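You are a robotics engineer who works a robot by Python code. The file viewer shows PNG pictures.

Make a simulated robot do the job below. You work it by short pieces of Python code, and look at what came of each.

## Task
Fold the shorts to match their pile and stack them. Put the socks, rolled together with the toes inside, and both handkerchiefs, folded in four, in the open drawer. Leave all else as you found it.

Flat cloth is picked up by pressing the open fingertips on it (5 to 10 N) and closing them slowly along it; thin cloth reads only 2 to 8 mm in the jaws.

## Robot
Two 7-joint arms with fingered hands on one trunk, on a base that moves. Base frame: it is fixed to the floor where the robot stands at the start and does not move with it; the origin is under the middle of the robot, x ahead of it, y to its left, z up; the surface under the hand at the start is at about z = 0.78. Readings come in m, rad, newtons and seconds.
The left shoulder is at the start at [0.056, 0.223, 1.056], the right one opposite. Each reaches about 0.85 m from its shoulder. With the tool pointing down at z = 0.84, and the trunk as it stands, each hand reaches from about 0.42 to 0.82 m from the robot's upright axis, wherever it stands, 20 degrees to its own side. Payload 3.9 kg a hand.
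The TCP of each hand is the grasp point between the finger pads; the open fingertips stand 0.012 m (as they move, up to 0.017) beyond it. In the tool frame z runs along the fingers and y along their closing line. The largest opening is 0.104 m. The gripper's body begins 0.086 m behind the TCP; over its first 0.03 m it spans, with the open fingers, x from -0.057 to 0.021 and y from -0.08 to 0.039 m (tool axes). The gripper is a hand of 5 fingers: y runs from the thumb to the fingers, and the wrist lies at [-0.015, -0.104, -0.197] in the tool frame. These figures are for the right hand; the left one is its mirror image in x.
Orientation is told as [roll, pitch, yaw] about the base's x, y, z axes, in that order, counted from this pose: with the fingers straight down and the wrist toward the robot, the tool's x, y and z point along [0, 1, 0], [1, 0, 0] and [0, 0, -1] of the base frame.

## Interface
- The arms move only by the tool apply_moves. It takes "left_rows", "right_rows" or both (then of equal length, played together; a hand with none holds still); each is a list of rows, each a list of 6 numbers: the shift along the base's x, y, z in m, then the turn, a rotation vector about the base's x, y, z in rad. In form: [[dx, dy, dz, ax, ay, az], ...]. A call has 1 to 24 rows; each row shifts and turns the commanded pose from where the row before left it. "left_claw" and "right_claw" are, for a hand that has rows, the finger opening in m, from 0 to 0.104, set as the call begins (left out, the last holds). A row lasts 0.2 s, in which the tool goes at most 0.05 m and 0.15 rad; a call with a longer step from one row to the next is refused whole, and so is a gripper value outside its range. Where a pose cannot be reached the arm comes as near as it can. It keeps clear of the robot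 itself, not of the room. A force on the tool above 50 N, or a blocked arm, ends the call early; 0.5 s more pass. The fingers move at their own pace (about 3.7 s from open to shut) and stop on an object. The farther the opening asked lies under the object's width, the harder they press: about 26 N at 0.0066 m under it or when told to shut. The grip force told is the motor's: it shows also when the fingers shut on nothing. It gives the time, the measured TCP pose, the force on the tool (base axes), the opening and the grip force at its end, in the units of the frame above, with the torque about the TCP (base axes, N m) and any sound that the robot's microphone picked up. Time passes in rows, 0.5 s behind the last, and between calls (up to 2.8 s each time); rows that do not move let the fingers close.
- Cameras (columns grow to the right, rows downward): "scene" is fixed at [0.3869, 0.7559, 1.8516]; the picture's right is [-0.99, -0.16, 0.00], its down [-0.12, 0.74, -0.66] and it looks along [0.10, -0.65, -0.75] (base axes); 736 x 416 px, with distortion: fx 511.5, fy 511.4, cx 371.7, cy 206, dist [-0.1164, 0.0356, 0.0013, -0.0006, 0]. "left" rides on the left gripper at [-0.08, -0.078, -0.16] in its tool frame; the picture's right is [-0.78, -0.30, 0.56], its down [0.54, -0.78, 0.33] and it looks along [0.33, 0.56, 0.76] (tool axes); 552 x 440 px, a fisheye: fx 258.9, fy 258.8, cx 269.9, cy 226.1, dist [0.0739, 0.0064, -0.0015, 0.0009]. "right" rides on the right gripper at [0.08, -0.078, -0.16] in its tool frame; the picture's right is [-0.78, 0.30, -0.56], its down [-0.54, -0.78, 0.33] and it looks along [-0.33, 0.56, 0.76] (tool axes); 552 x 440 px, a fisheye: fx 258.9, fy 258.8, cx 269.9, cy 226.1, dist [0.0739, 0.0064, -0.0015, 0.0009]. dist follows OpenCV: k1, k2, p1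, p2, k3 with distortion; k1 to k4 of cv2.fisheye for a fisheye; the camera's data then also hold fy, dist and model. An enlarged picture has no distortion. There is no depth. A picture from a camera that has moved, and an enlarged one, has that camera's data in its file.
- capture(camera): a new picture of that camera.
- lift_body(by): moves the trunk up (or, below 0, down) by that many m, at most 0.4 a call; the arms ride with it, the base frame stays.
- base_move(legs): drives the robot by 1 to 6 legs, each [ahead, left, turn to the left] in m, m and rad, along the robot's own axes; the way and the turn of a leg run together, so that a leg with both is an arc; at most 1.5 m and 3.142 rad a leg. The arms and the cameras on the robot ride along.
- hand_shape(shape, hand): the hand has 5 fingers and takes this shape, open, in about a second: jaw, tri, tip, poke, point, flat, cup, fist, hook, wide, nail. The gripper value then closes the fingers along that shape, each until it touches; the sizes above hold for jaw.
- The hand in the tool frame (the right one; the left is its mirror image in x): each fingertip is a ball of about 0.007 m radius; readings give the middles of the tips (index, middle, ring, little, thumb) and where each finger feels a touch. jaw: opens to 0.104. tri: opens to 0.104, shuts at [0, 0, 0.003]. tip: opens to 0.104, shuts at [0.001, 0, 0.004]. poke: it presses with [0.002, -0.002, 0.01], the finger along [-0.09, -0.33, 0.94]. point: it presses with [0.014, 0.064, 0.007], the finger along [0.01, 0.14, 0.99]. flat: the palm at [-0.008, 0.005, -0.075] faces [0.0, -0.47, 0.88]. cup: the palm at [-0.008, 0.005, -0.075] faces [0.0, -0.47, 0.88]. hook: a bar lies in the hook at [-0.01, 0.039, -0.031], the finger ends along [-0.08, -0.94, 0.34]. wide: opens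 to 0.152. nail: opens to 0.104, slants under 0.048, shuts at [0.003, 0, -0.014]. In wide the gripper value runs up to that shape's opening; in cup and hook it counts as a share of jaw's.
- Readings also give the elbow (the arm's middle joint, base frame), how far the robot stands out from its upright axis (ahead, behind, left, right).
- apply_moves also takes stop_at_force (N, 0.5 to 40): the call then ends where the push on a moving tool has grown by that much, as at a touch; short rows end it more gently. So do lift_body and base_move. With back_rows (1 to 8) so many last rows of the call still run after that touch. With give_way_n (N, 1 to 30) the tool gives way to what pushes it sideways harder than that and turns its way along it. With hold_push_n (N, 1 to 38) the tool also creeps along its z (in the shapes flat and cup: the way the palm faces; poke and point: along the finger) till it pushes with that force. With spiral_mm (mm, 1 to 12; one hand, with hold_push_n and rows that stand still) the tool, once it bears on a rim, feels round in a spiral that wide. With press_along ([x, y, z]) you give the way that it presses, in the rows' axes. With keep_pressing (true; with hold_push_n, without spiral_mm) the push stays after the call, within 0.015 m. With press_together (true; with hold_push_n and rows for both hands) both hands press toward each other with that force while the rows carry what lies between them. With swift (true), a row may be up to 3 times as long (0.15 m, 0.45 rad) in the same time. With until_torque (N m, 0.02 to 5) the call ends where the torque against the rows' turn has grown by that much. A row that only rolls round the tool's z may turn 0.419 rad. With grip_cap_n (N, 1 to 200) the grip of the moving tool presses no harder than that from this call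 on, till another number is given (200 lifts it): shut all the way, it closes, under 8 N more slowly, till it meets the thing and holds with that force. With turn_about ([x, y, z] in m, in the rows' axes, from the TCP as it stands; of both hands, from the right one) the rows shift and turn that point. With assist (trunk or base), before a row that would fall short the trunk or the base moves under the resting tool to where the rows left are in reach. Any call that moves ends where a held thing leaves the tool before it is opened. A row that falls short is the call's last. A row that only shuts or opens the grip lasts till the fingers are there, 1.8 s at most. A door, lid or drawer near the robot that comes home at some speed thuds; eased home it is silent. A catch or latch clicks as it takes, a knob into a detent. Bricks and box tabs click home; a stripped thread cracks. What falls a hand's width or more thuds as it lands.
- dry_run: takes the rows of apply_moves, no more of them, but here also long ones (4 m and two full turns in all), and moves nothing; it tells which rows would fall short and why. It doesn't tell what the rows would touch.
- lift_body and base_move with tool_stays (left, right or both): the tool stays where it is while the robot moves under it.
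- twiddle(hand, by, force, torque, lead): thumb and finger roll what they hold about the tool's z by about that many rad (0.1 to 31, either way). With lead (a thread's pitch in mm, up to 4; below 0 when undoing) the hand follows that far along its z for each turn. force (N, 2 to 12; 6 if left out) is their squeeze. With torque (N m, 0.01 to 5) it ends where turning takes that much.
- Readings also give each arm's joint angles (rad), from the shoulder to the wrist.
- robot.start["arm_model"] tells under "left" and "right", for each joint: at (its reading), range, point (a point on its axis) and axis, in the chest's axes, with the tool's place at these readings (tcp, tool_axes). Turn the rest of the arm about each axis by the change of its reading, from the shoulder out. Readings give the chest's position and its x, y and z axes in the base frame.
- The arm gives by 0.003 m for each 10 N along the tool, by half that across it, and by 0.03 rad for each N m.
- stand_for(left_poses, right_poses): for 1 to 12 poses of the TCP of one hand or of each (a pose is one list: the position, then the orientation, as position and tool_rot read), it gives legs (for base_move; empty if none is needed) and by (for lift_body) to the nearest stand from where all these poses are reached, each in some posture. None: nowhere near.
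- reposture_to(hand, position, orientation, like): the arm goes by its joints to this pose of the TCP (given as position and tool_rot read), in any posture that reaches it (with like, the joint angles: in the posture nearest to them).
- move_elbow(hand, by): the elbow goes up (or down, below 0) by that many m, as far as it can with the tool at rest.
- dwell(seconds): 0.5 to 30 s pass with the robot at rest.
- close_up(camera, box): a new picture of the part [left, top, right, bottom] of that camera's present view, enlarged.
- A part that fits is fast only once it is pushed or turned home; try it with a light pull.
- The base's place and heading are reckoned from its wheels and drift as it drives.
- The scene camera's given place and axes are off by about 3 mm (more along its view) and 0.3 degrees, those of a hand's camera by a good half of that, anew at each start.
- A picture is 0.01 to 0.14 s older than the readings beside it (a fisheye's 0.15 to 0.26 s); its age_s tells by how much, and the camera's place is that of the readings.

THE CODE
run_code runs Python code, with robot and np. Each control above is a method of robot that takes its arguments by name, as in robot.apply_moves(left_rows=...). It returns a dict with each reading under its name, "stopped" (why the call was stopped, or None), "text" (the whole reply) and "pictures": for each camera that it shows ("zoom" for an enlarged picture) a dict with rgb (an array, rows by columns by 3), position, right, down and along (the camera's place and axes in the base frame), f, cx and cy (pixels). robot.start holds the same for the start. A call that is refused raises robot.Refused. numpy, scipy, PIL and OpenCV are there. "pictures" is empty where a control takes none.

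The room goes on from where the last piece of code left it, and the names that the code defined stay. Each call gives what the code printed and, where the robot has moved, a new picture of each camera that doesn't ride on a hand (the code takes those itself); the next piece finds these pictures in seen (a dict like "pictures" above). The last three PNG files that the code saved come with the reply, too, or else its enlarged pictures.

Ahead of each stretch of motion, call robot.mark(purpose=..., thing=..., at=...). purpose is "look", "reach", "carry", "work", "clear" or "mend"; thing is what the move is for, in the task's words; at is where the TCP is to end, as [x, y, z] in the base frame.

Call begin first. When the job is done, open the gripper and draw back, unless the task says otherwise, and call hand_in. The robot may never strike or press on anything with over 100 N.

Request:
begin()

```text
The code runs in /workdir/runs/start0.
time_s: 0.0
left_position: [0.5012, -0.0511, 0.9743]
left_tool_rot: [0.0, 0.002, 0.0]
left_force: [0.0, 0.0, 0.0]
left_wrist_torque: [0.0, 0.0, 0.0]
left_opening: 0.1037
left_grip_force: 0.0
left_shape: jaw
left_fingertips: [[-0.006, 0.0585, 0.0033], [0.0111, 0.0593, 0.0038], [0.0289, 0.0607, 0.0005], [0.043, 0.0571, -0.0193], [0.0001, -0.0586, 0.0022]]
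left_joint angles: [1.899, 0.18, -1.391, 1.717, 1.115, -1.714, 1.463]
left_elbow: [0.376, 0.262, 1.115]
right_position: [0.3552, -0.3458, 0.912]
right_tool_rot: [0.002, 0.002, -0.002]
right_force: [0.0, 0.0, 0.0]
right_wrist_torque: [0.0, 0.0, 0.0]
right_opening: 0.1037
right_grip_force: 0.0
right_shape: jaw
right_fingertips: [[0.0058, 0.0578, 0.003], [-0.011, 0.0591, 0.004], [-0.0276, 0.0589, 0.0004], [-0.0425, 0.0565, -0.0201], [-0.0002, -0.0592, 0.0019]]
right_joint angles: [0.276, 2.56, -0.452, 2.48, 1.208, -0.223, 1.25]
right_elbow: [0.042, -0.41, 1.326]
trunk travel left (down, up): [-0.18, 0.211]
robot x, y, heading: [-0.0032, 0.0007, -0.003]
stands out: [0.58, 0.42, 0.32, 0.49]
chest position: [0.0173, -0.0016, 1.0622]
chest axes: [[0.9871, 0.0003, -0.1601], [0.0, 1.0, 0.0015], [0.1601, -0.0015, 0.9871]]
at 0 s; pictures: scene
```

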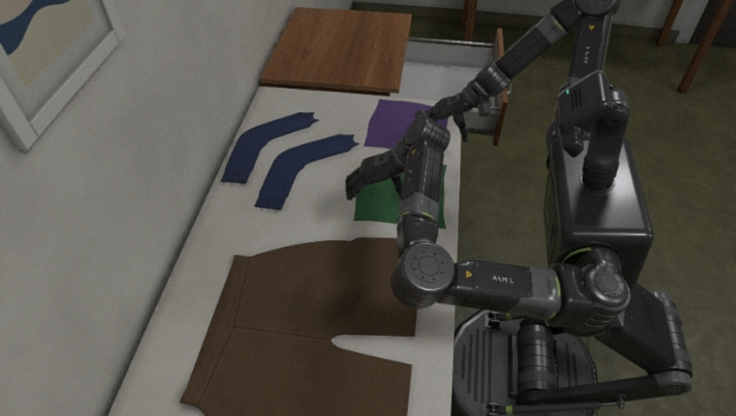

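```python
import numpy as np, cv2
from PIL import Image
print(robot.start.keys())
print(robot.start['text'])
print(robot.start['arm_model'])
P={}
for c in ['scene','left','right']:
    r=robot.capture(camera=c)
    p=r['pictures'][c]
    P[c]=p
    print(c,{k:v for k,v in p.items() if k!='rgb'})
    im=Image.fromarray(p['rgb'])
    im.resize((im.width*2,im.height*2),Image.LANCZOS).save(f'{c}.png')
```

```text
dict_keys(['stopped', 'text', 'time_s', 'left_position', 'left_tool_rot', 'left_force', 'left_wrist_torque', 'left_opening', 'left_grip_force', 'left_shape', 'left_fingertips', 'left_joint angles', 'left_elbow', 'right_position', 'right_tool_rot', 'right_force', 'right_wrist_torque', 'right_opening', 'right_grip_force', 'right_shape', 'right_fingertips', 'right_joint angles', 'right_elbow', 'trunk travel left (down, up)', 'robot x, y, heading', 'stands out', 'chest position', 'chest axes', 'pictures', 'arm_model'])
time_s: 0.0
left_position: [0.5012, -0.0511, 0.9743]
left_tool_rot: [0.0, 0.002, 0.0]
left_force: [0.0, 0.0, 0.0]
left_wrist_torque: [0.0, 0.0, 0.0]
left_opening: 0.1037
left_grip_force: 0.0
left_shape: jaw
left_fingertips: [[-0.006, 0.0585, 0.0033], [0.0111, 0.0593, 0.0038], [0.0289, 0.0607, 0.0005], [0.043, 0.0571, -0.0193], [0.0001, -0.0586, 0.0022]]
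left_joint angles: [1.899, 0.18, -1.391, 1.717, 1.115, -1.714, 1.463]
left_elbow: [0.376, 0.262, 1.115]
right_position: [0.3552, -0.3458, 0.912]
right_tool_rot: [0.002, 0.002, -0.002]
right_force: [0.0, 0.0, 0.0]
right_wrist_torque: [0.0, 0.0, 0.0]
right_opening: 0.1037
right_grip_force: 0.0
right_shape: jaw
right_fingertips: [[0.0058, 0.0578, 0.003], [-0.011, 0.0591, 0.004], [-0.0276, 0.0589, 0.0004], [-0.0425, 0.0565, -0.0201], [-0.0002, -0.0592, 0.0019]]
right_joint angles: [0.276, 2.56, -0.452, 2.48, 1.208, -0.223, 1.25]
right_elbow: [0.042, -0.41, 1.326]
trunk travel left (down, up): [-0.18, 0.211]
robot x, y, heading: [-0.0032, 0.0007, -0.003]
stands out: [0.58, 0.42, 0.32, 0.49]
chest position: [0.0173, -0.0016, 1.0622]
chest axes: [[0.9871, 0.0003, -0.1601], [0.0, 1.0, 0.0015], [0.1601, -0.0015, 0.9871]]
{'left': {'at': [1.89927, 0.17994, -1.39103, 1.71793, 1.11579, -1.71409, 1.46224], 'range': [[-1.15192, 2.96706], [-0.40143, 2.56563], [-2.56563, 2.56563], [0.03491, 2.51327], [-2.86234, 2.86234], [-2.00713, 2.00713], [-3.00197, 3.00197]], 'point': [[0.0388, 0.1551, 0.0003], [0.0388, 0.2246, 0.0002], [0.1303, 0.2422, 0.0314], [0.346, 0.264, 0.1089], [0.3619, 0.1695, 0.1331], [0.3559, -0.0327, 0.1698], [0.3956, -0.0328, 0.1318]], 'axis': [[-0.0002, -1.0, 0.0015], [-0.3235, 0.0015, 0.9462], [-0.931, -0.1792, -0.3181], [0.3486, -0.1773, -0.9204], [0.0291, 0.9835, -0.1785], [-0.6883, -0.1097, -0.7171], [-0.7216, 0.0018, 0.6923]], 'slides': [False, False, False, False, False, False, False], 'tcp': [0.4905, -0.0482, -0.0082], 'tool_axes': [[0.0004, 1.0, -0.0022], [0.9872, 0.0, 0.1596], [0.1596, -0.0022, -0.9872]]}, 'right': {'at': [0.27576, 2.56005, -0.45152, 2.48029, 1.20724, -0.22358, 1.24913], 'range': [[-1.15192, 2.96706], [-0.40143, 2.56563], [-2.56563, 2.56563],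 [0.03491, 2.51327], [-2.86234, 2.86234], [-2.00713, 2.00713], [-3.00197, 3.00197]], 'point': [[0.0387, -0.152, 0.0007], [0.0387, -0.2215, 0.0008], [0.0162, -0.2754, 0.0799], [-0.0175, -0.4083, 0.2647], [0.0671, -0.4006, 0.2143], [0.2218, -0.3577, 0.0858], [0.2614, -0.3578, 0.0477]], 'axis': [[-0.0002, -1.0, 0.0015], [-0.9619, -0.0002, -0.2733], [-0.2285, -0.5481, 0.8046], [0.2848, 0.7527, 0.5936], [0.752, 0.2086, -0.6253], [0.6568, -0.316, 0.6846], [0.7212, -0.0017, -0.6927]], 'slides': [False, False, False, False, False, False, False], 'tcp': [0.3563, -0.3431, -0.0924], 'tool_axes': [[0.0012, 1.0, -0.0012], [0.9873, -0.001, 0.1591], [0.1591, -0.0014, -0.9873]]}}
scene {'position': array([0.3869, 0.7559, 1.8516]), 'right': array([-0.9873, -0.1589,  0.    ]), 'down': array([-0.1193,  0.7417, -0.6601]), 'along': array([ 0.1049, -0.6517, -0.7512]), 'f': 511.5, 'cx': 371.7, 'cy': 206.0, 'fy': 511.4, 'dist': array([-0.1164,  0.0356,  0.0013, -0.0006,  0.    ]), 'model': 'radial', 'age_s': 0.053}
left {'position': array([ 0.4243, -0.1311,  1.134 ]), 'right': array([-0.2971, -0.7762, -0.556 ]), 'down': array([-0.7775,  0.5348, -0.331 ]), 'along': array([ 0.5543,  0.3339, -0.7624]), 'f': 258.9, 'cx': 269.9, 'cy': 226.1, 'fy': 258.8, 'dist': array([ 0.0739,  0.0064, -0.0015,  0.0009]), 'model': 'fisheye', 'age_s': 0.202}
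right {'position': array([ 0.2784, -0.2657,  1.0729]), 'right': array([ 0.2966, -0.7766,  0.556 ]), 'down': array([-0.7782, -0.5339, -0.3307]), 'along': array([ 0.5536, -0.3345, -0.7626]), 'f': 258.9, 'cx': 269.9, 'cy': 226.1, 'fy': 258.8, 'dist': array([ 0.0739,  0.0064, -0.0015,  0.0009]), 'model': 'fisheye', 'age_s': 0.229}
at 0 s; pictures: scene.png, left.png, right.png
```

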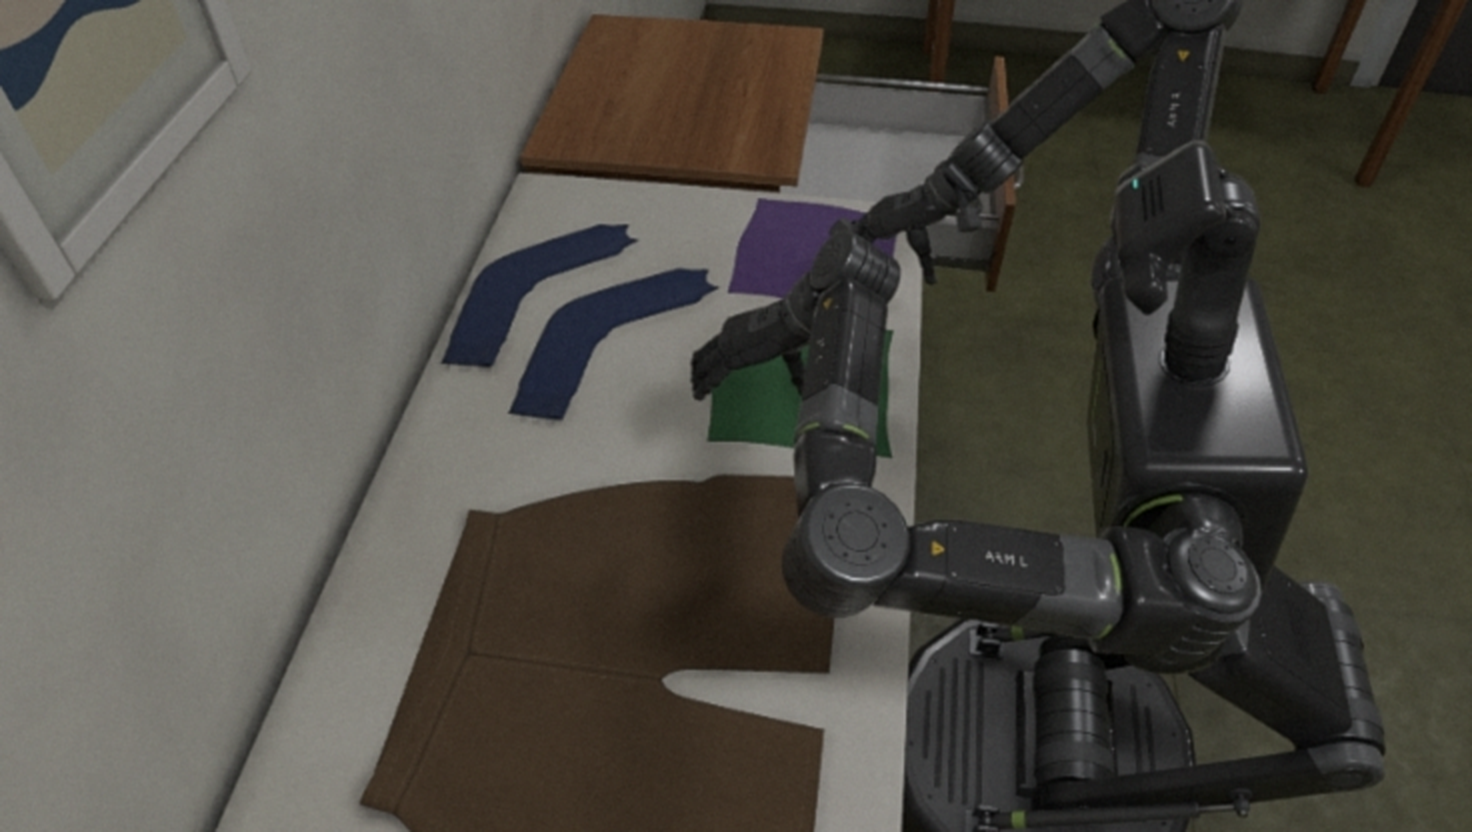

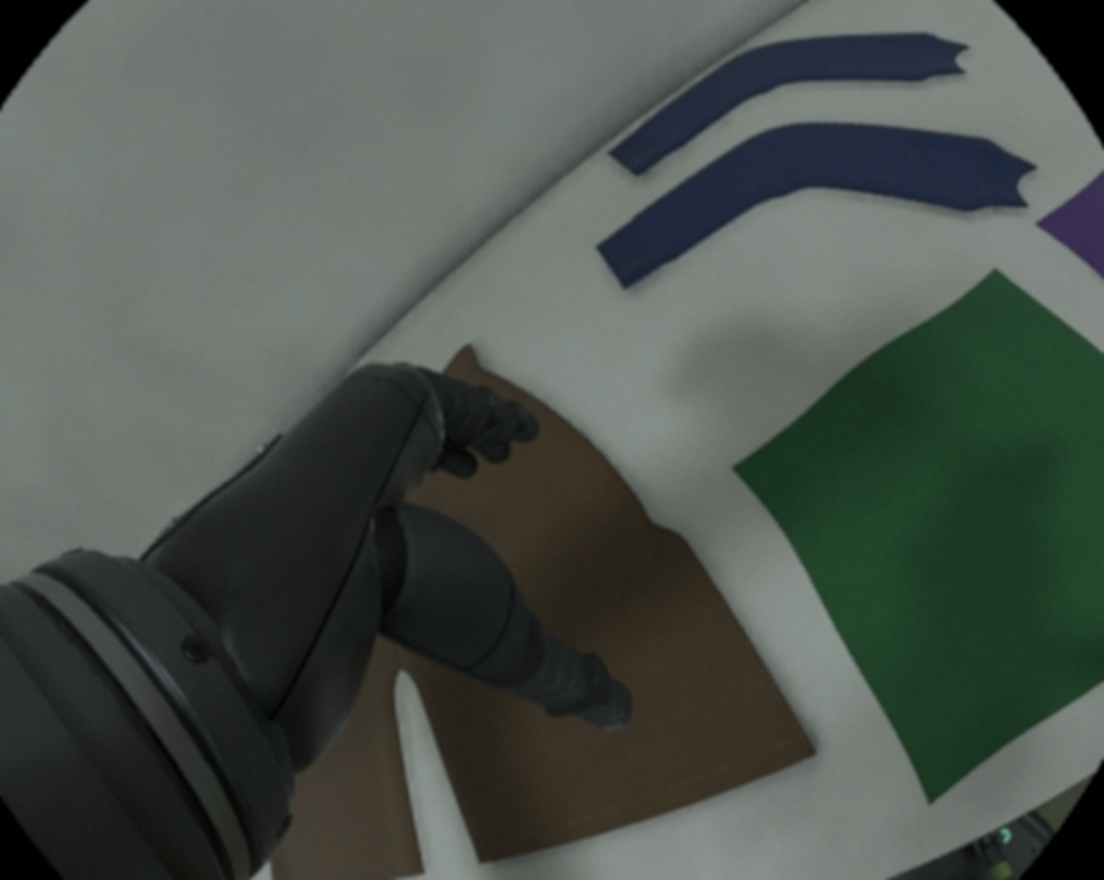

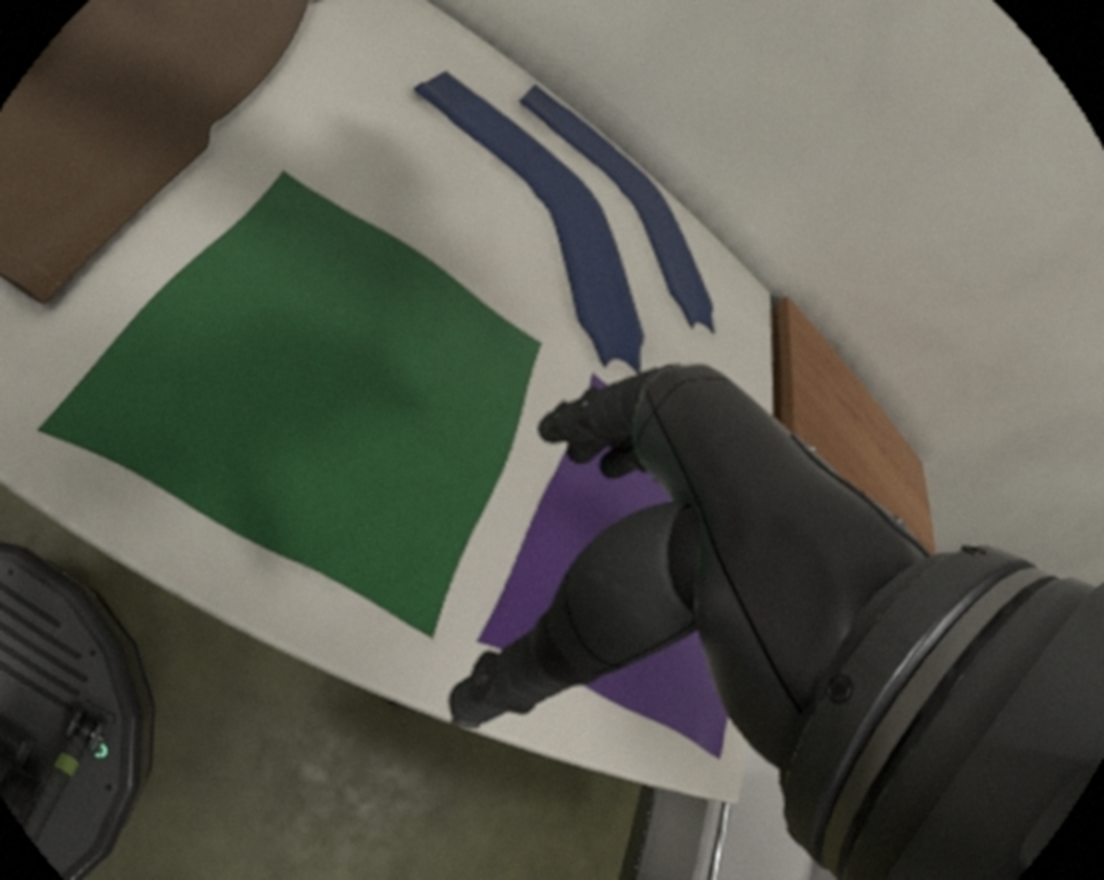

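```python
import numpy as np, cv2
from PIL import Image, ImageDraw
from scipy.spatial.transform import Rotation as Rot
def proj(p,X):
    X=np.asarray(X,float); sh=X.shape[:-1]; X=X.reshape(-1,3)-p['position']
    x=X@p['right']; y=X@p['down']; z=X@p['along']
    m=p.get('model'); d=p.get('dist'); fy=p.get('fy',p['f'])
    if m=='fisheye':
        r=np.hypot(x,y)+1e-12; th=np.arctan2(r,z)
        td=th*(1+d[0]*th**2+d[1]*th**4+d[2]*th**6+d[3]*th**8)
        u=td*x/r; v=td*y/r; bad=th>1.45
    else:
        bad=z<=0.01; z=np.where(bad,1,z); a=x/z; b=y/z
        if d is not None and m=='radial':
            r2=a*a+b*b; k=1+d[0]*r2+d[1]*r2**2+d[4]*r2**3
            u=a*k+2*d[2]*a*b+d[3]*(r2+2*a*a); v=b*k+d[2]*(r2+2*b*b)+2*d[3]*a*b
        else: u,v=a,b
    out=np.stack([p['f']*u+p['cx'],fy*v+p['cy']],-1); out[bad]=-1e4
    return out.reshape(sh+(2,))
def ray(p,u,v):
    m=p.get('model'); d=p.get('dist'); fy=p.get('fy',p['f'])
    a=(u-p['cx'])/p['f']; b=(v-p['cy'])/fy
    if m=='fisheye':
        td=np.hypot(a,b); th=td
        for _ in range(30): th=td/(1+d[0]*th**2+d[1]*th**4+d[2]*th**6+d[3]*th**8)
        c=np.array([np.sin(th)*a/(td+1e-12),np.sin(th)*b/(td+1e-12),np.cos(th)])
    elif m=='radial':
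        K=np.array([[p['f'],0,p['cx']],[0,fy,p['cy']],[0,0,1.]])
        q=cv2.undistortPoints(np.array([[[u,v]]],float),K,np.array(d)).ravel(); c=np.array([q[0],q[1],1])
    else: c=np.array([a,b,1])
    w=c[0]*p['right']+c[1]*p['down']+c[2]*p['along']
    return w/np.linalg.norm(w)
def unp(p,u,v,z=0.78):
    w=ray(p,u,v); t=(z-p['position'][2])/w[2]; return p['position']+t*w
def tri(obs):
    A=np.zeros((3,3)); b=np.zeros(3)
    for p,u,v in obs:
        w=ray(p,u,v); M=np.eye(3)-np.outer(w,w); A+=M; b+=M@p['position']
    X=np.linalg.solve(A,b)
    return X,[np.round(proj(p,X)-[u,v],1) for p,u,v in obs]
def top(p,x0=0.15,x1=1.05,y0=-0.8,y1=0.8,z=0.78,s=1000,name=None,gain=1.6,grid=0.1,marks=()):
    # picture: up = +x, left = +y
    H=int(round((x1-x0)*s)); W=int(round((y1-y0)*s))
    xs=x1-(np.arange(H)+.5)/s; ys=y1-(np.arange(W)+.5)/s
    X=np.stack([np.repeat(xs[:,None],W,1),np.repeat(ys[None],H,0),np.full((H,W),z)],-1)
    uv=proj(p,X).astype(np.float32)
    im=cv2.remap(p['rgb'],uv[...,0],uv[...,1],cv2.INTER_CUBIC)
    raw=im.copy()
    im=(255*np.clip(im/255.*gain,0,1)**0.8).astype(np.uint8)
    I=Image.fromarray(im); D=ImageDraw.Draw(I,'RGBA')
    if grid:
        for gx in np.arange(np.ceil(x0/grid-1e-6)*grid,x1+1e-9,grid):
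            r=(x1-gx)*s; D.line([(0,r),(W,r)],fill=(255,255,0,70)); D.text((2,r+1),f'{gx:.2f}',fill=(255,0,0))
        for gy in np.arange(np.ceil(y0/grid-1e-6)*grid,y1+1e-9,grid):
            c=(y1-gy)*s; D.line([(c,0),(c,H)],fill=(255,255,0,70)); D.text((c+2,2),f'{gy:.2f}',fill=(255,0,0))
    for m in marks:
        r=(x1-m[0])*s; c=(y1-m[1])*s; D.ellipse([c-3,r-3,c+3,r+3],outline=(255,0,0))
    if name: I.save(name)
    return raw
for c in P: top(P[c],name=f't_{c}.png',y0=-0.9,y1=0.7)
```

```text
at 0 s; pictures: t_scene.png, t_left.png, t_right.png
```

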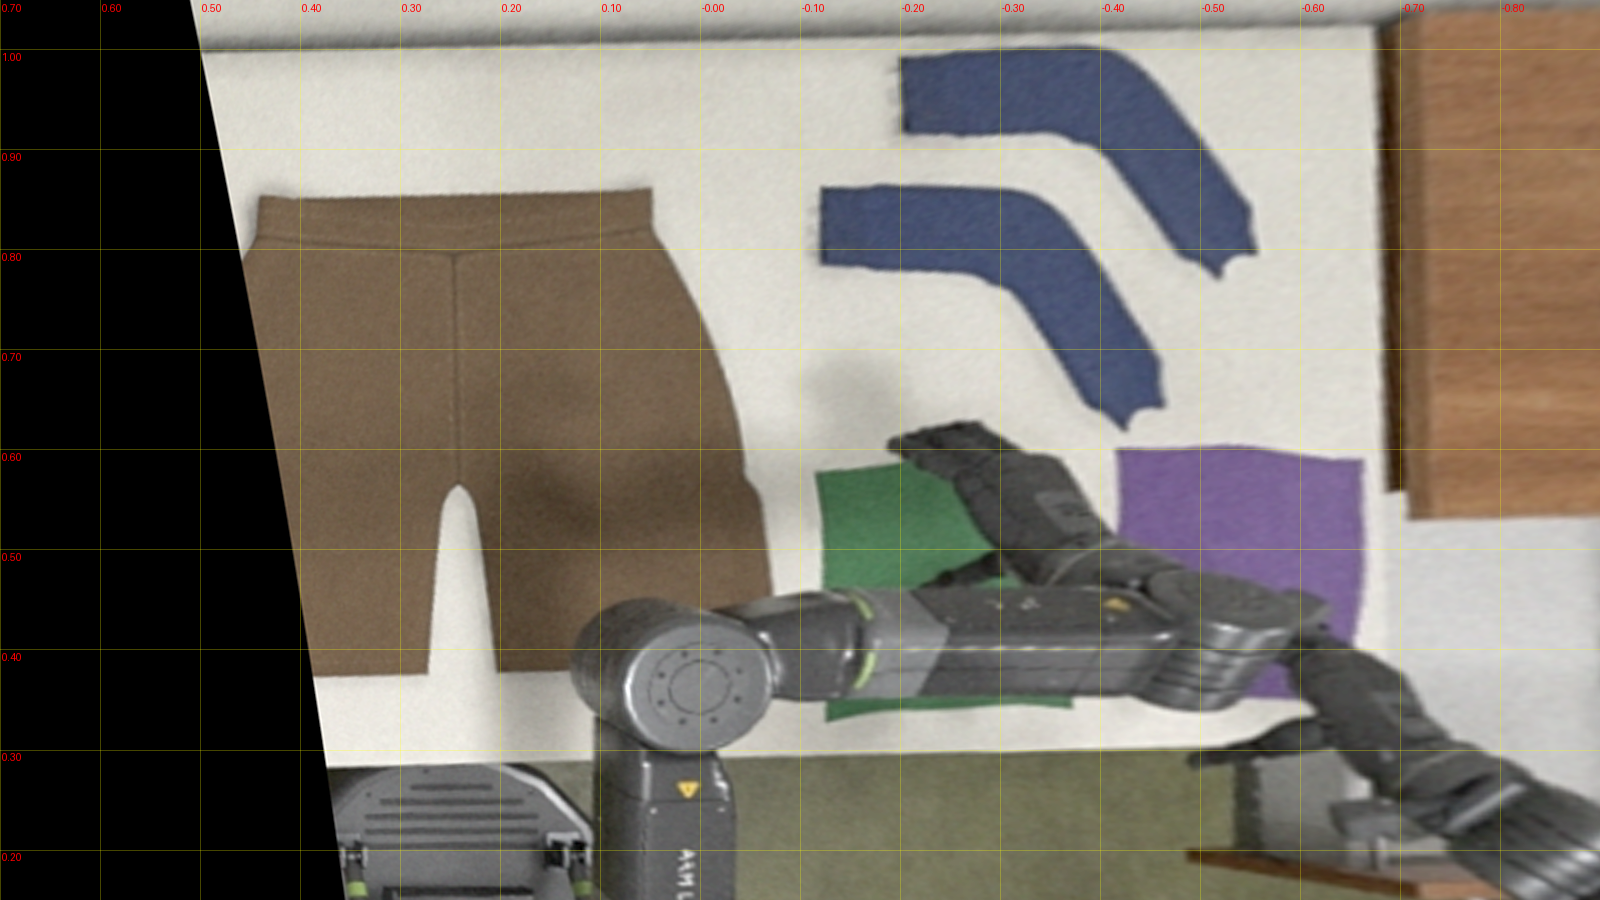

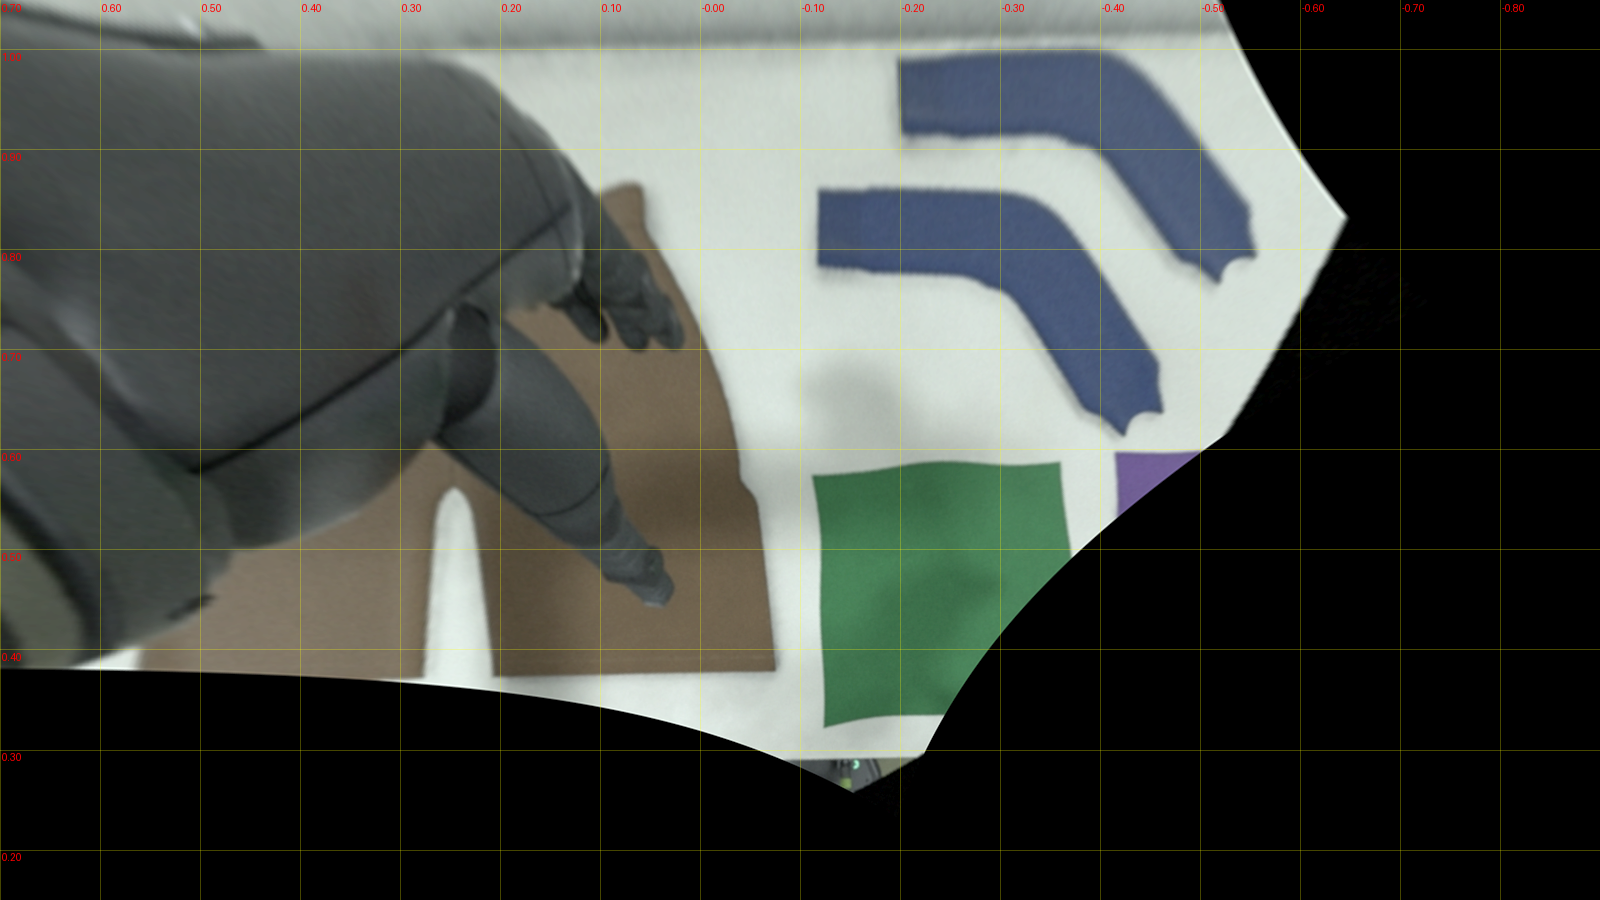

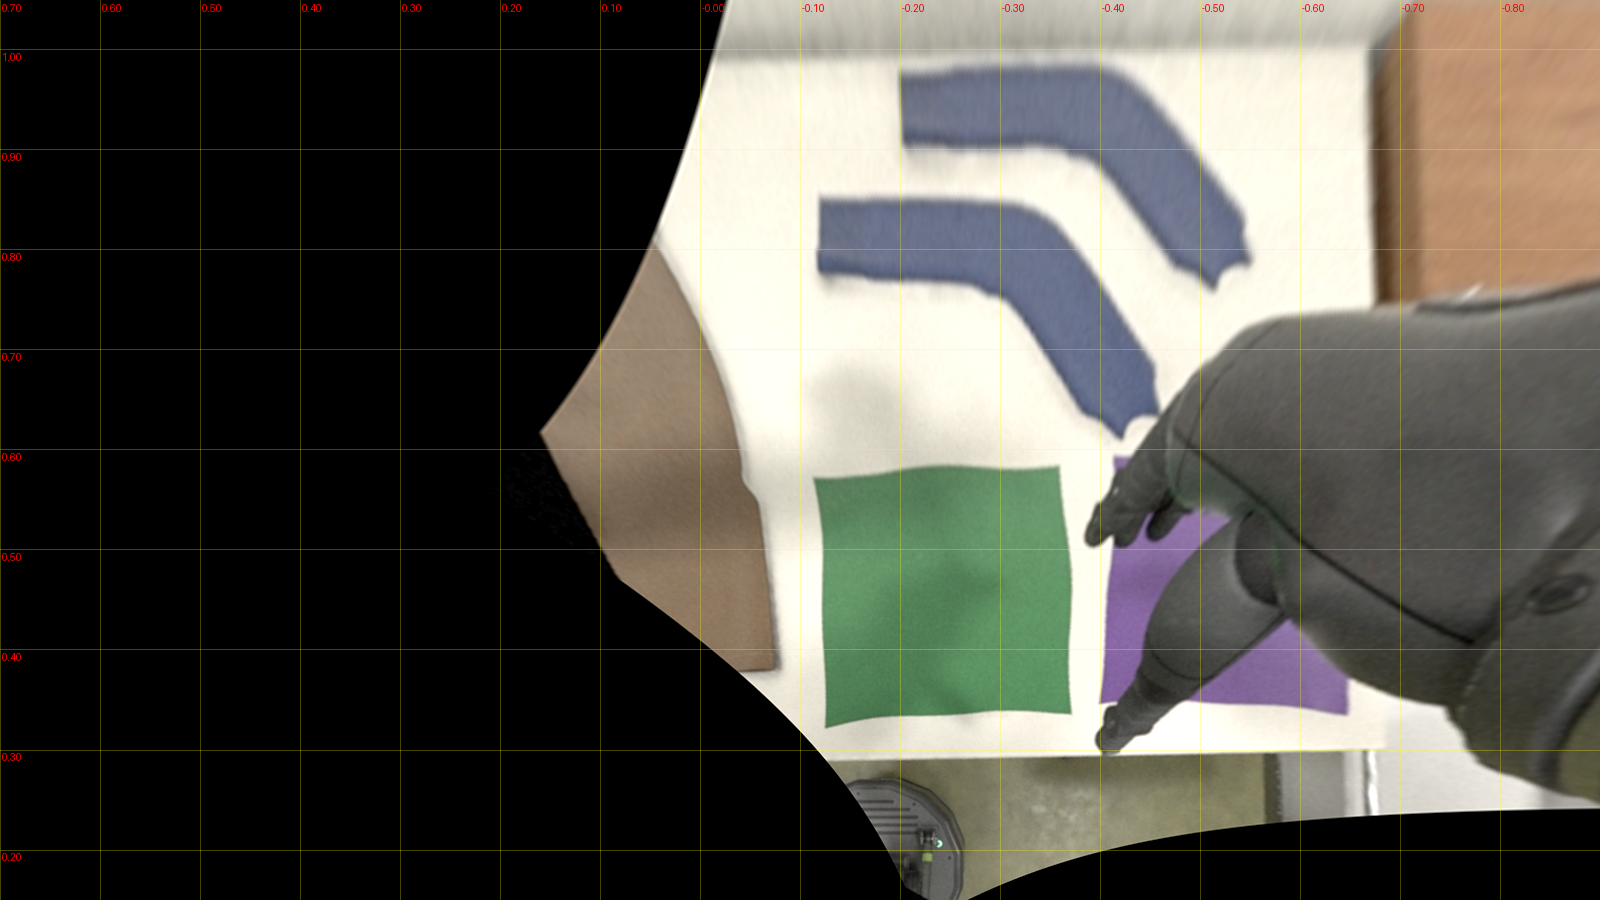

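```python
def zoom(cam,box,name,gain=1.6,sc=1.5):
    r=robot.close_up(camera=cam,box=box); p=r['pictures']['zoom']
    im=(255*np.clip(p['rgb']/255.*gain,0,1)**0.8).astype(np.uint8)
    I=Image.fromarray(im); I=I.resize((int(I.width*sc),int(I.height*sc)),Image.LANCZOS); I.save(name); print(name,p['rgb'].shape,sc)
    return p
Z1=zoom('scene',[210,95,380,220],'z1.png',gain=2.2)
Z2=zoom('scene',[370,10,540,160],'z2.png')
Z3=zoom('scene',[160,220,460,416],'z3.png',gain=2)
print({k:v for k,v in Z1.items() if k!='rgb'})
```

```text
z1.png (416, 736, 3) 1.5
z2.png (416, 736, 3) 1.5
z3.png (416, 736, 3) 1.5
{'position': array([0.3869, 0.7559, 1.8516]), 'right': array([-0.9873, -0.1589,  0.    ]), 'down': array([-0.1193,  0.7417, -0.6601]), 'along': array([ 0.1049, -0.6517, -0.7512]), 'f': 1673.6, 'cx': 623.3, 'cy': 369.7, 'age_s': 0.053}
at 0 s; pictures: z1.png, z2.png, z3.png
```

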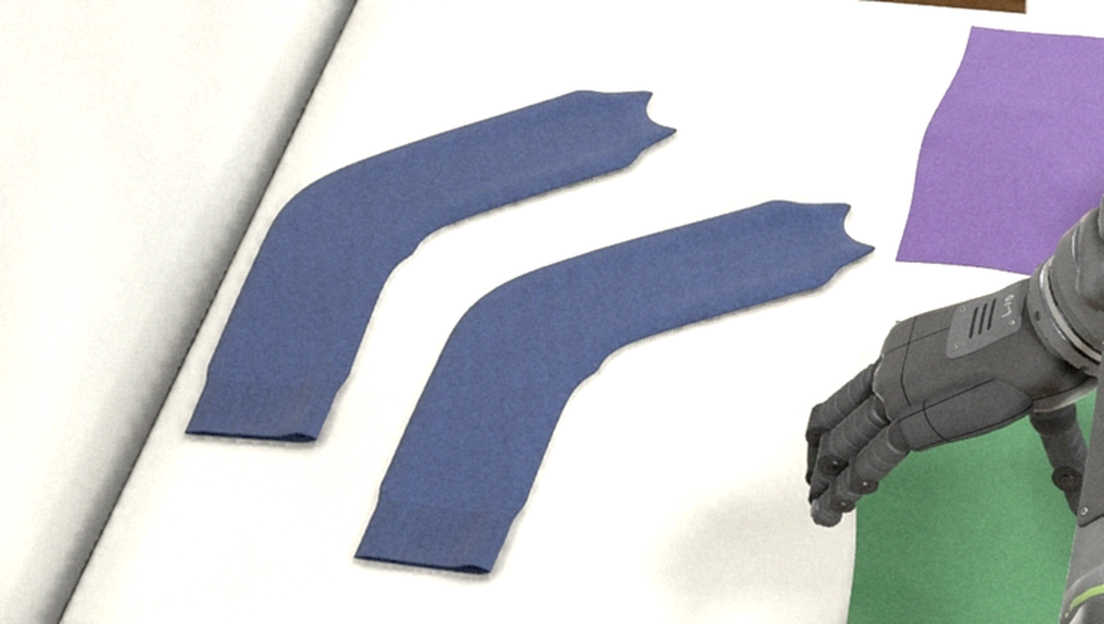

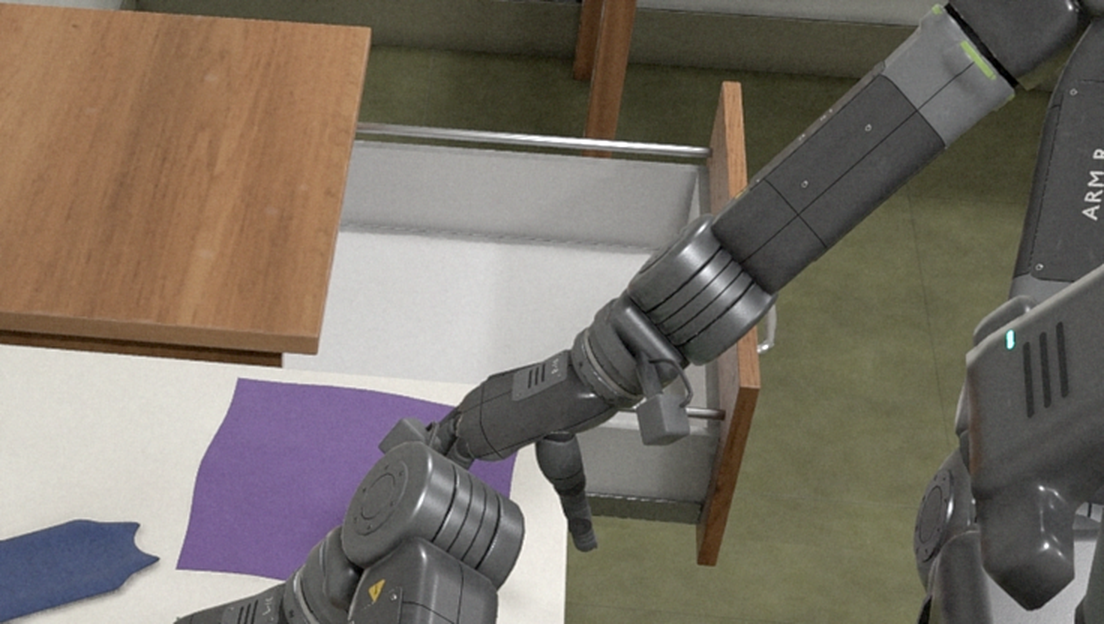

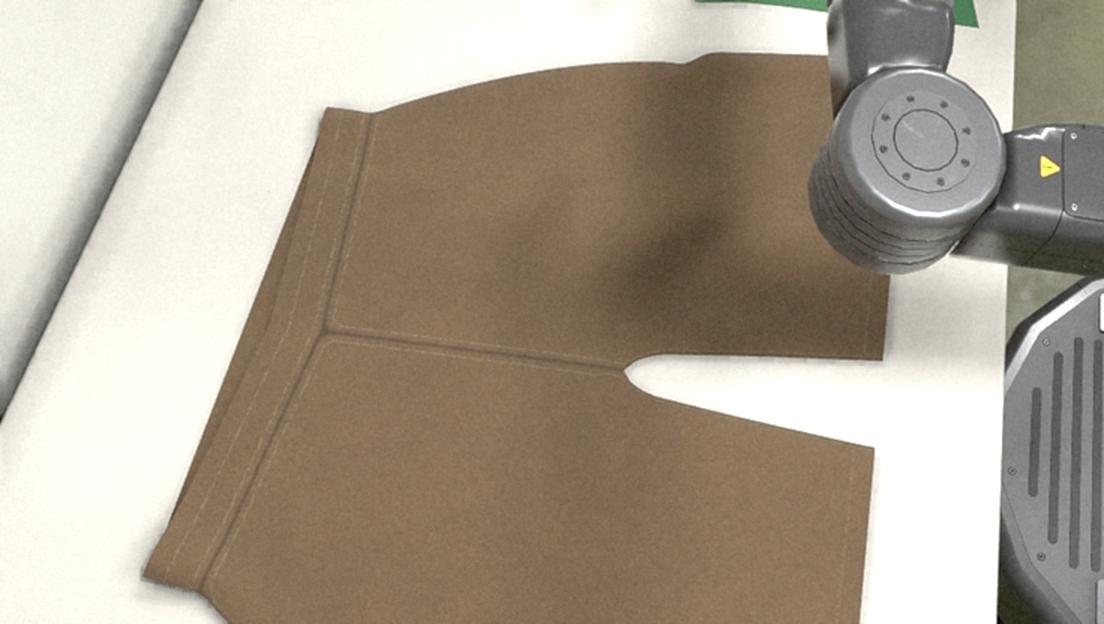

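```python
R0=np.array([[0,1,0],[1,0,0],[0,0,-1.]]).T
def Rof(rpy): return Rot.from_euler('xyz',rpy)
ST=dict(robot.start)
def upd(r):
    for k,v in r.items():
        if k not in('pictures',): ST[k]=v
    return r
def show(r,keys=('position','tool_rot','force','opening','grip_force')):
    print('t',r.get('time_s'),'stopped:',r.get('stopped'))
    for h in('left','right'):
        print(' ',h,{k:r.get(f'{h}_{k}') for k in keys})
    known=('time_s','left_','right_','trunk travel','robot x','stands out','chest ')
    for l in r['text'].split('\n'):
        if not l.startswith(known): print('  |',l)
r=robot.dry_run(left_rows=[[0.03,0.40,0.10,0,0,0.9]]); print(r['text'])
r=robot.stand_for(left_poses=[[0.83,0.41,0.79,0,0,0],[0.83,0.245,0.97,0,0,0],[0.83,0.08,0.80,0,0,0]],right_poses=[[0.41,0.53,0.79,0,0,1.2],[0.41,0.245,1.05,0,0,1.2],[0.41,-0.05,0.8,0,0,1.2]]); print(r['text'])
r=robot.stand_for(right_poses=[[0.83,0.41,0.79,0,0,0],[0.83,0.245,0.97,0,0,0],[0.83,0.08,0.80,0,0,0]],left_poses=[[0.41,0.53,0.79,0,0,-1.2],[0.41,0.245,1.05,0,0,-1.2],[0.41,-0.05,0.8,0,0,-1.2]]); print(r['text'])
```

```text
every row is in reach
left fingertips at the last pose, as now bent (base frame): [[0.571, 0.392, 1.072], [0.558, 0.403, 1.071], [0.546, 0.414, 1.075], [0.532, 0.421, 1.094], [0.494, 0.304, 1.073]]
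legs: None
by: None
legs: None
by: None
at 0 s; pictures: scene
```

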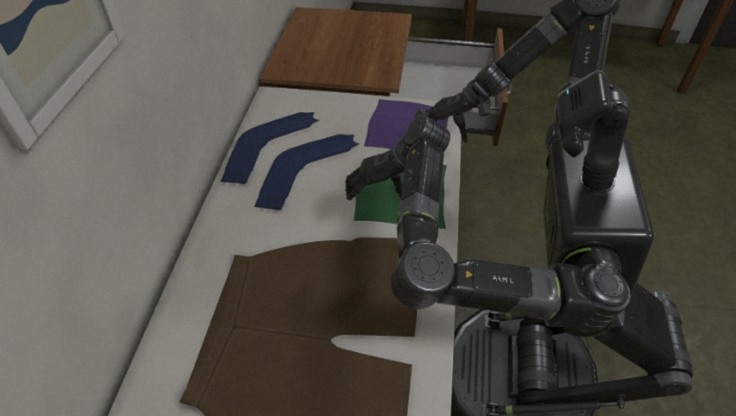

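```python
def Rtool(rpy): return Rof(rpy).as_matrix()@R0
CAM={}
for h in('left','right'):
    Rt=Rtool(robot.start[f'{h}_tool_rot']); p=P[h]
    CAM[h]=dict(pos=Rt.T@(p['position']-np.array(robot.start[f'{h}_position'])),right=Rt.T@p['right'],down=Rt.T@p['down'],along=Rt.T@p['along'])
print(CAM)
def fakecam(h,pos,rpy):
    Rt=Rtool(rpy); p=dict(P[h]); c=CAM[h]
    p['position']=np.array(pos)+Rt@c['pos']
    for k in('right','down','along'): p[k]=Rt@c[k]
    return p
ims=[]
for pos,rpy in [([0.53,0.6,1.08],[0,0,0.9]),([0.5,0.6,1.08],[0,0,0.5]),([0.45,0.56,1.05],[0.3,0,0.6]),([0.5,0.55,1.05],[0,0,1.3])]:
    ims.append(top(fakecam('left',pos,rpy),x0=0.2,x1=1.1,y0=0,y1=1.3,s=500,name='tmp.png')); ims[-1]=np.array(Image.open('tmp.png'))
Image.fromarray(np.vstack([np.hstack(ims[:2]),np.hstack(ims[2:])])).save('tmp.png')
```

```text
{'left': {'pos': array([-0.08      , -0.07721925, -0.15954588]), 'right': array([-0.7762    , -0.29598741,  0.55659309]), 'down': array([ 0.5348    , -0.77683645,  0.33255434]), 'along': array([0.3339    , 0.55582369, 0.76128988])}, 'right': {'pos': array([ 0.08026757, -0.07728169, -0.16058554]), 'right': array([-0.77489051,  0.29704001, -0.55814609]), 'down': array([-0.53611877, -0.77646769,  0.33118202]), 'along': array([-0.33491444,  0.55579198,  0.76082163])}}
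at 0 s; pictures: tmp.png
```

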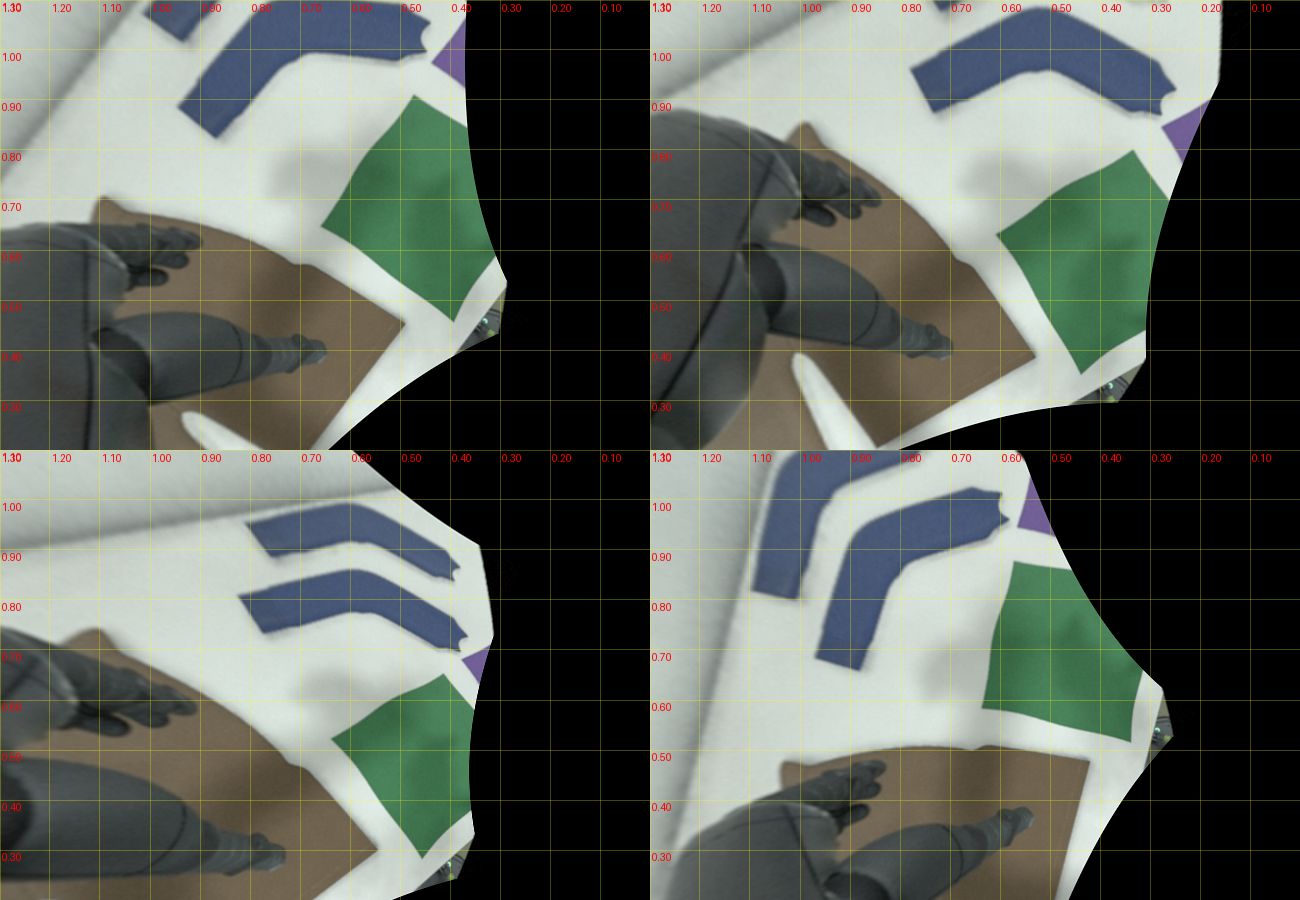

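```python
from scipy.spatial.transform import Slerp
CMD={h:(np.array(ST[f'{h}_position'],float),Rof(ST[f'{h}_tool_rot'])) for h in('left','right')}
def cur(h): return np.array(ST[f'{h}_position'],float),Rof(ST[f'{h}_tool_rot'])
def rows_from(poses):
    out=[]
    for (p0,r0),(p1,r1) in zip(poses[:-1],poses[1:]):
        out.append([float(v) for v in np.r_[p1-p0,(r1*r0.inv()).as_rotvec()]])
    return out
def asR(r): return r if isinstance(r,Rot) else Rof(r)
from scipy.interpolate import PchipInterpolator
def path(start,wps,n=None,vmax=0.045,wmax=0.13,ease=True):
    ps=[start[0]]+[np.array(w[0],float) for w in wps]; rs=[start[1]]+[asR(w[1]) for w in wps]
    d=[max(np.linalg.norm(ps[i+1]-ps[i])/vmax,(rs[i+1]*rs[i].inv()).magnitude()/wmax,1e-3) for i in range(len(wps))]
    t=np.r_[0,np.cumsum(d)]
    f=PchipInterpolator(t,np.array(ps)) if len(wps)>1 else (lambda s: ps[0]+(ps[1]-ps[0])*s/t[-1])
    sl=Slerp(t,Rot.concatenate(rs))
    m=n or int(np.ceil(t[-1]))+(1 if ease else 0)
    while True:
        w=np.ones(m)
        if ease and m>=4: w[0]=w[-1]=0.5
        s=np.clip(np.r_[0,np.cumsum(w)]/w.sum()*t[-1],0,t[-1])
        poses=[(np.array(f(x)),sl(x)) for x in s]
        rows=rows_from(poses); a=np.array(rows)
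        if n or (np.linalg.norm(a[:,:3],axis=1).max()<=0.0495 and np.linalg.norm(a[:,3:],axis=1).max()<=0.148): return rows
        m+=1
def plan(L=None,R=None,n=None,**kw):
    d={}
    if L: d['left']=L
    if R: d['right']=R
    m=n or max(len(path(cur(h),w,**kw)) for h,w in d.items())
    return {f'{h}_rows':path(cur(h),w,n=m,**kw) for h,w in d.items()}
def play(rows,quiet=False,**kw):
    n=len(next(iter(rows.values()))); k=int(np.ceil(n/24)); step=int(np.ceil(n/k))
    for i in range(0,n,step):
        r=upd(robot.apply_moves(**{a:b[i:i+step] for a,b in rows.items()},**kw))
        if r['stopped']: break
    if not quiet: show(r)
    return r
def dry(rows):
    n=len(next(iter(rows.values())))
    if n>24:
        k=int(np.ceil(n/24)); rr={}
        for a,b in rows.items():
            o=[]
            for i in range(0,n,k):
                c=np.array(b[i:i+k]); q=Rot.identity()
                for v in c: q=Rot.from_rotvec(v[3:])*q
                o.append([float(v) for v in np.r_[c[:,:3].sum(0),q.as_rotvec()]])
            rr[a]=o
        rows=rr
    r=robot.dry_run(**rows); t='\n'.join(l for l in r['text'].split('\n') if 'fingertips at the last' not in l); print(n,'rows:',t); return t
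def cap(c):
    return robot.capture(camera=c)['pictures'][c]
def save(p,name,sc=2,gain=1.5):
    im=(255*np.clip(p['rgb']/255.*gain,0,1)**0.8).astype(np.uint8)
    I=Image.fromarray(im); I.resize((int(I.width*sc),int(I.height*sc)),Image.LANCZOS).save(name)
robot.mark(purpose='reach',thing='shorts',at=[0.50,0.195,0.974])
r=upd(robot.base_move(legs=[[0,0.245,0]])); print(r['text'])
rows=plan(L=[([0.5,0.58,1.06],[0,0,1.1])]); dry(rows)
```

```text
time_s: 2.3
left_position: [0.5012, 0.1975, 0.9743]
left_tool_rot: [0.0, 0.002, 0.002]
left_force: [0.0, -0.1, 0.0]
left_wrist_torque: [0.03, -0.01, 0.02]
left_opening: 0.1037
left_grip_force: 0.0
left_shape: jaw
left_fingertips: [[-0.006, 0.0585, 0.0033], [0.0111, 0.0593, 0.0038], [0.0289, 0.0607, 0.0005], [0.043, 0.0571, -0.0193], [0.0001, -0.0586, 0.0022]]
left_joint angles: [1.899, 0.18, -1.391, 1.717, 1.117, -1.714, 1.463]
left_elbow: [0.376, 0.51, 1.115]
right_position: [0.3555, -0.0975, 0.9123]
right_tool_rot: [0.002, 0.004, 0.0]
right_force: [-0.2, 0.1, 0.0]
right_wrist_torque: [-0.01, -0.03, -0.01]
right_opening: 0.1037
right_grip_force: 0.1
right_shape: jaw
right_fingertips: [[0.0058, 0.0578, 0.003], [-0.011, 0.0591, 0.004], [-0.0276, 0.0589, 0.0004], [-0.0425, 0.0565, -0.0201], [-0.0002, -0.0592, 0.0019]]
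right_joint angles: [0.274, 2.564, -0.45, 2.48, 1.211, -0.22, 1.248]
right_elbow: [0.043, -0.162, 1.326]
trunk travel left (down, up): [-0.18, 0.211]
robot x, y, heading: [-0.0004, 0.2453, 0.003]
stands out: [0.58, 0.42, 0.32, 0.48]
chest position: [0.0173, 0.2463, 1.0622]
chest axes: [[0.9871, 0.001, -0.1601], [-0.0009, 1.0, 0.0007], [0.1601, -0.0005, 0.9871]]
10 rows: every row is in reach
at 2 s; pictures: scene
```

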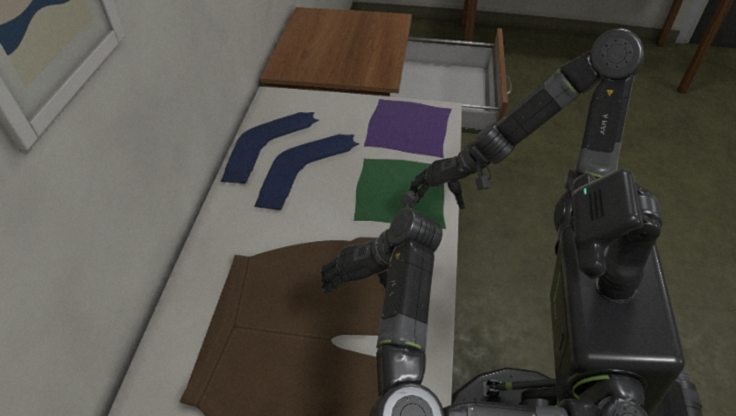

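```python
S1=cap('scene'); ZD=zoom('scene',[380,10,540,150],'z2.png'); 
robot.mark(purpose='look',thing='pile of shorts',at=[0.5,0.58,1.06])
r=play(rows)
L1=cap('left'); save(L1,'l.png'); top(L1,x0=0.2,x1=1.1,y0=0.2,y1=1.5,name='t.png')
```

```text
z2.png (416, 736, 3) 1.5
t 4.7 stopped: None
  left {'position': [0.4997, 0.5802, 1.0604], 'tool_rot': [0.0, 0.004, 1.1], 'force': [0.0, -0.1, 0.2], 'opening': 0.1037, 'grip_force': 0.1}
  right {'position': [0.3552, -0.0975, 0.9123], 'tool_rot': [0.002, 0.004, 0.0], 'force': [-0.1, -0.4, -0.2], 'opening': 0.1037, 'grip_force': 0.0}
  | left joints allow a turn about the tool's z of: [3.142, -1.047]
at 5 s; pictures: scene, z2.png, l.png, t.png
```

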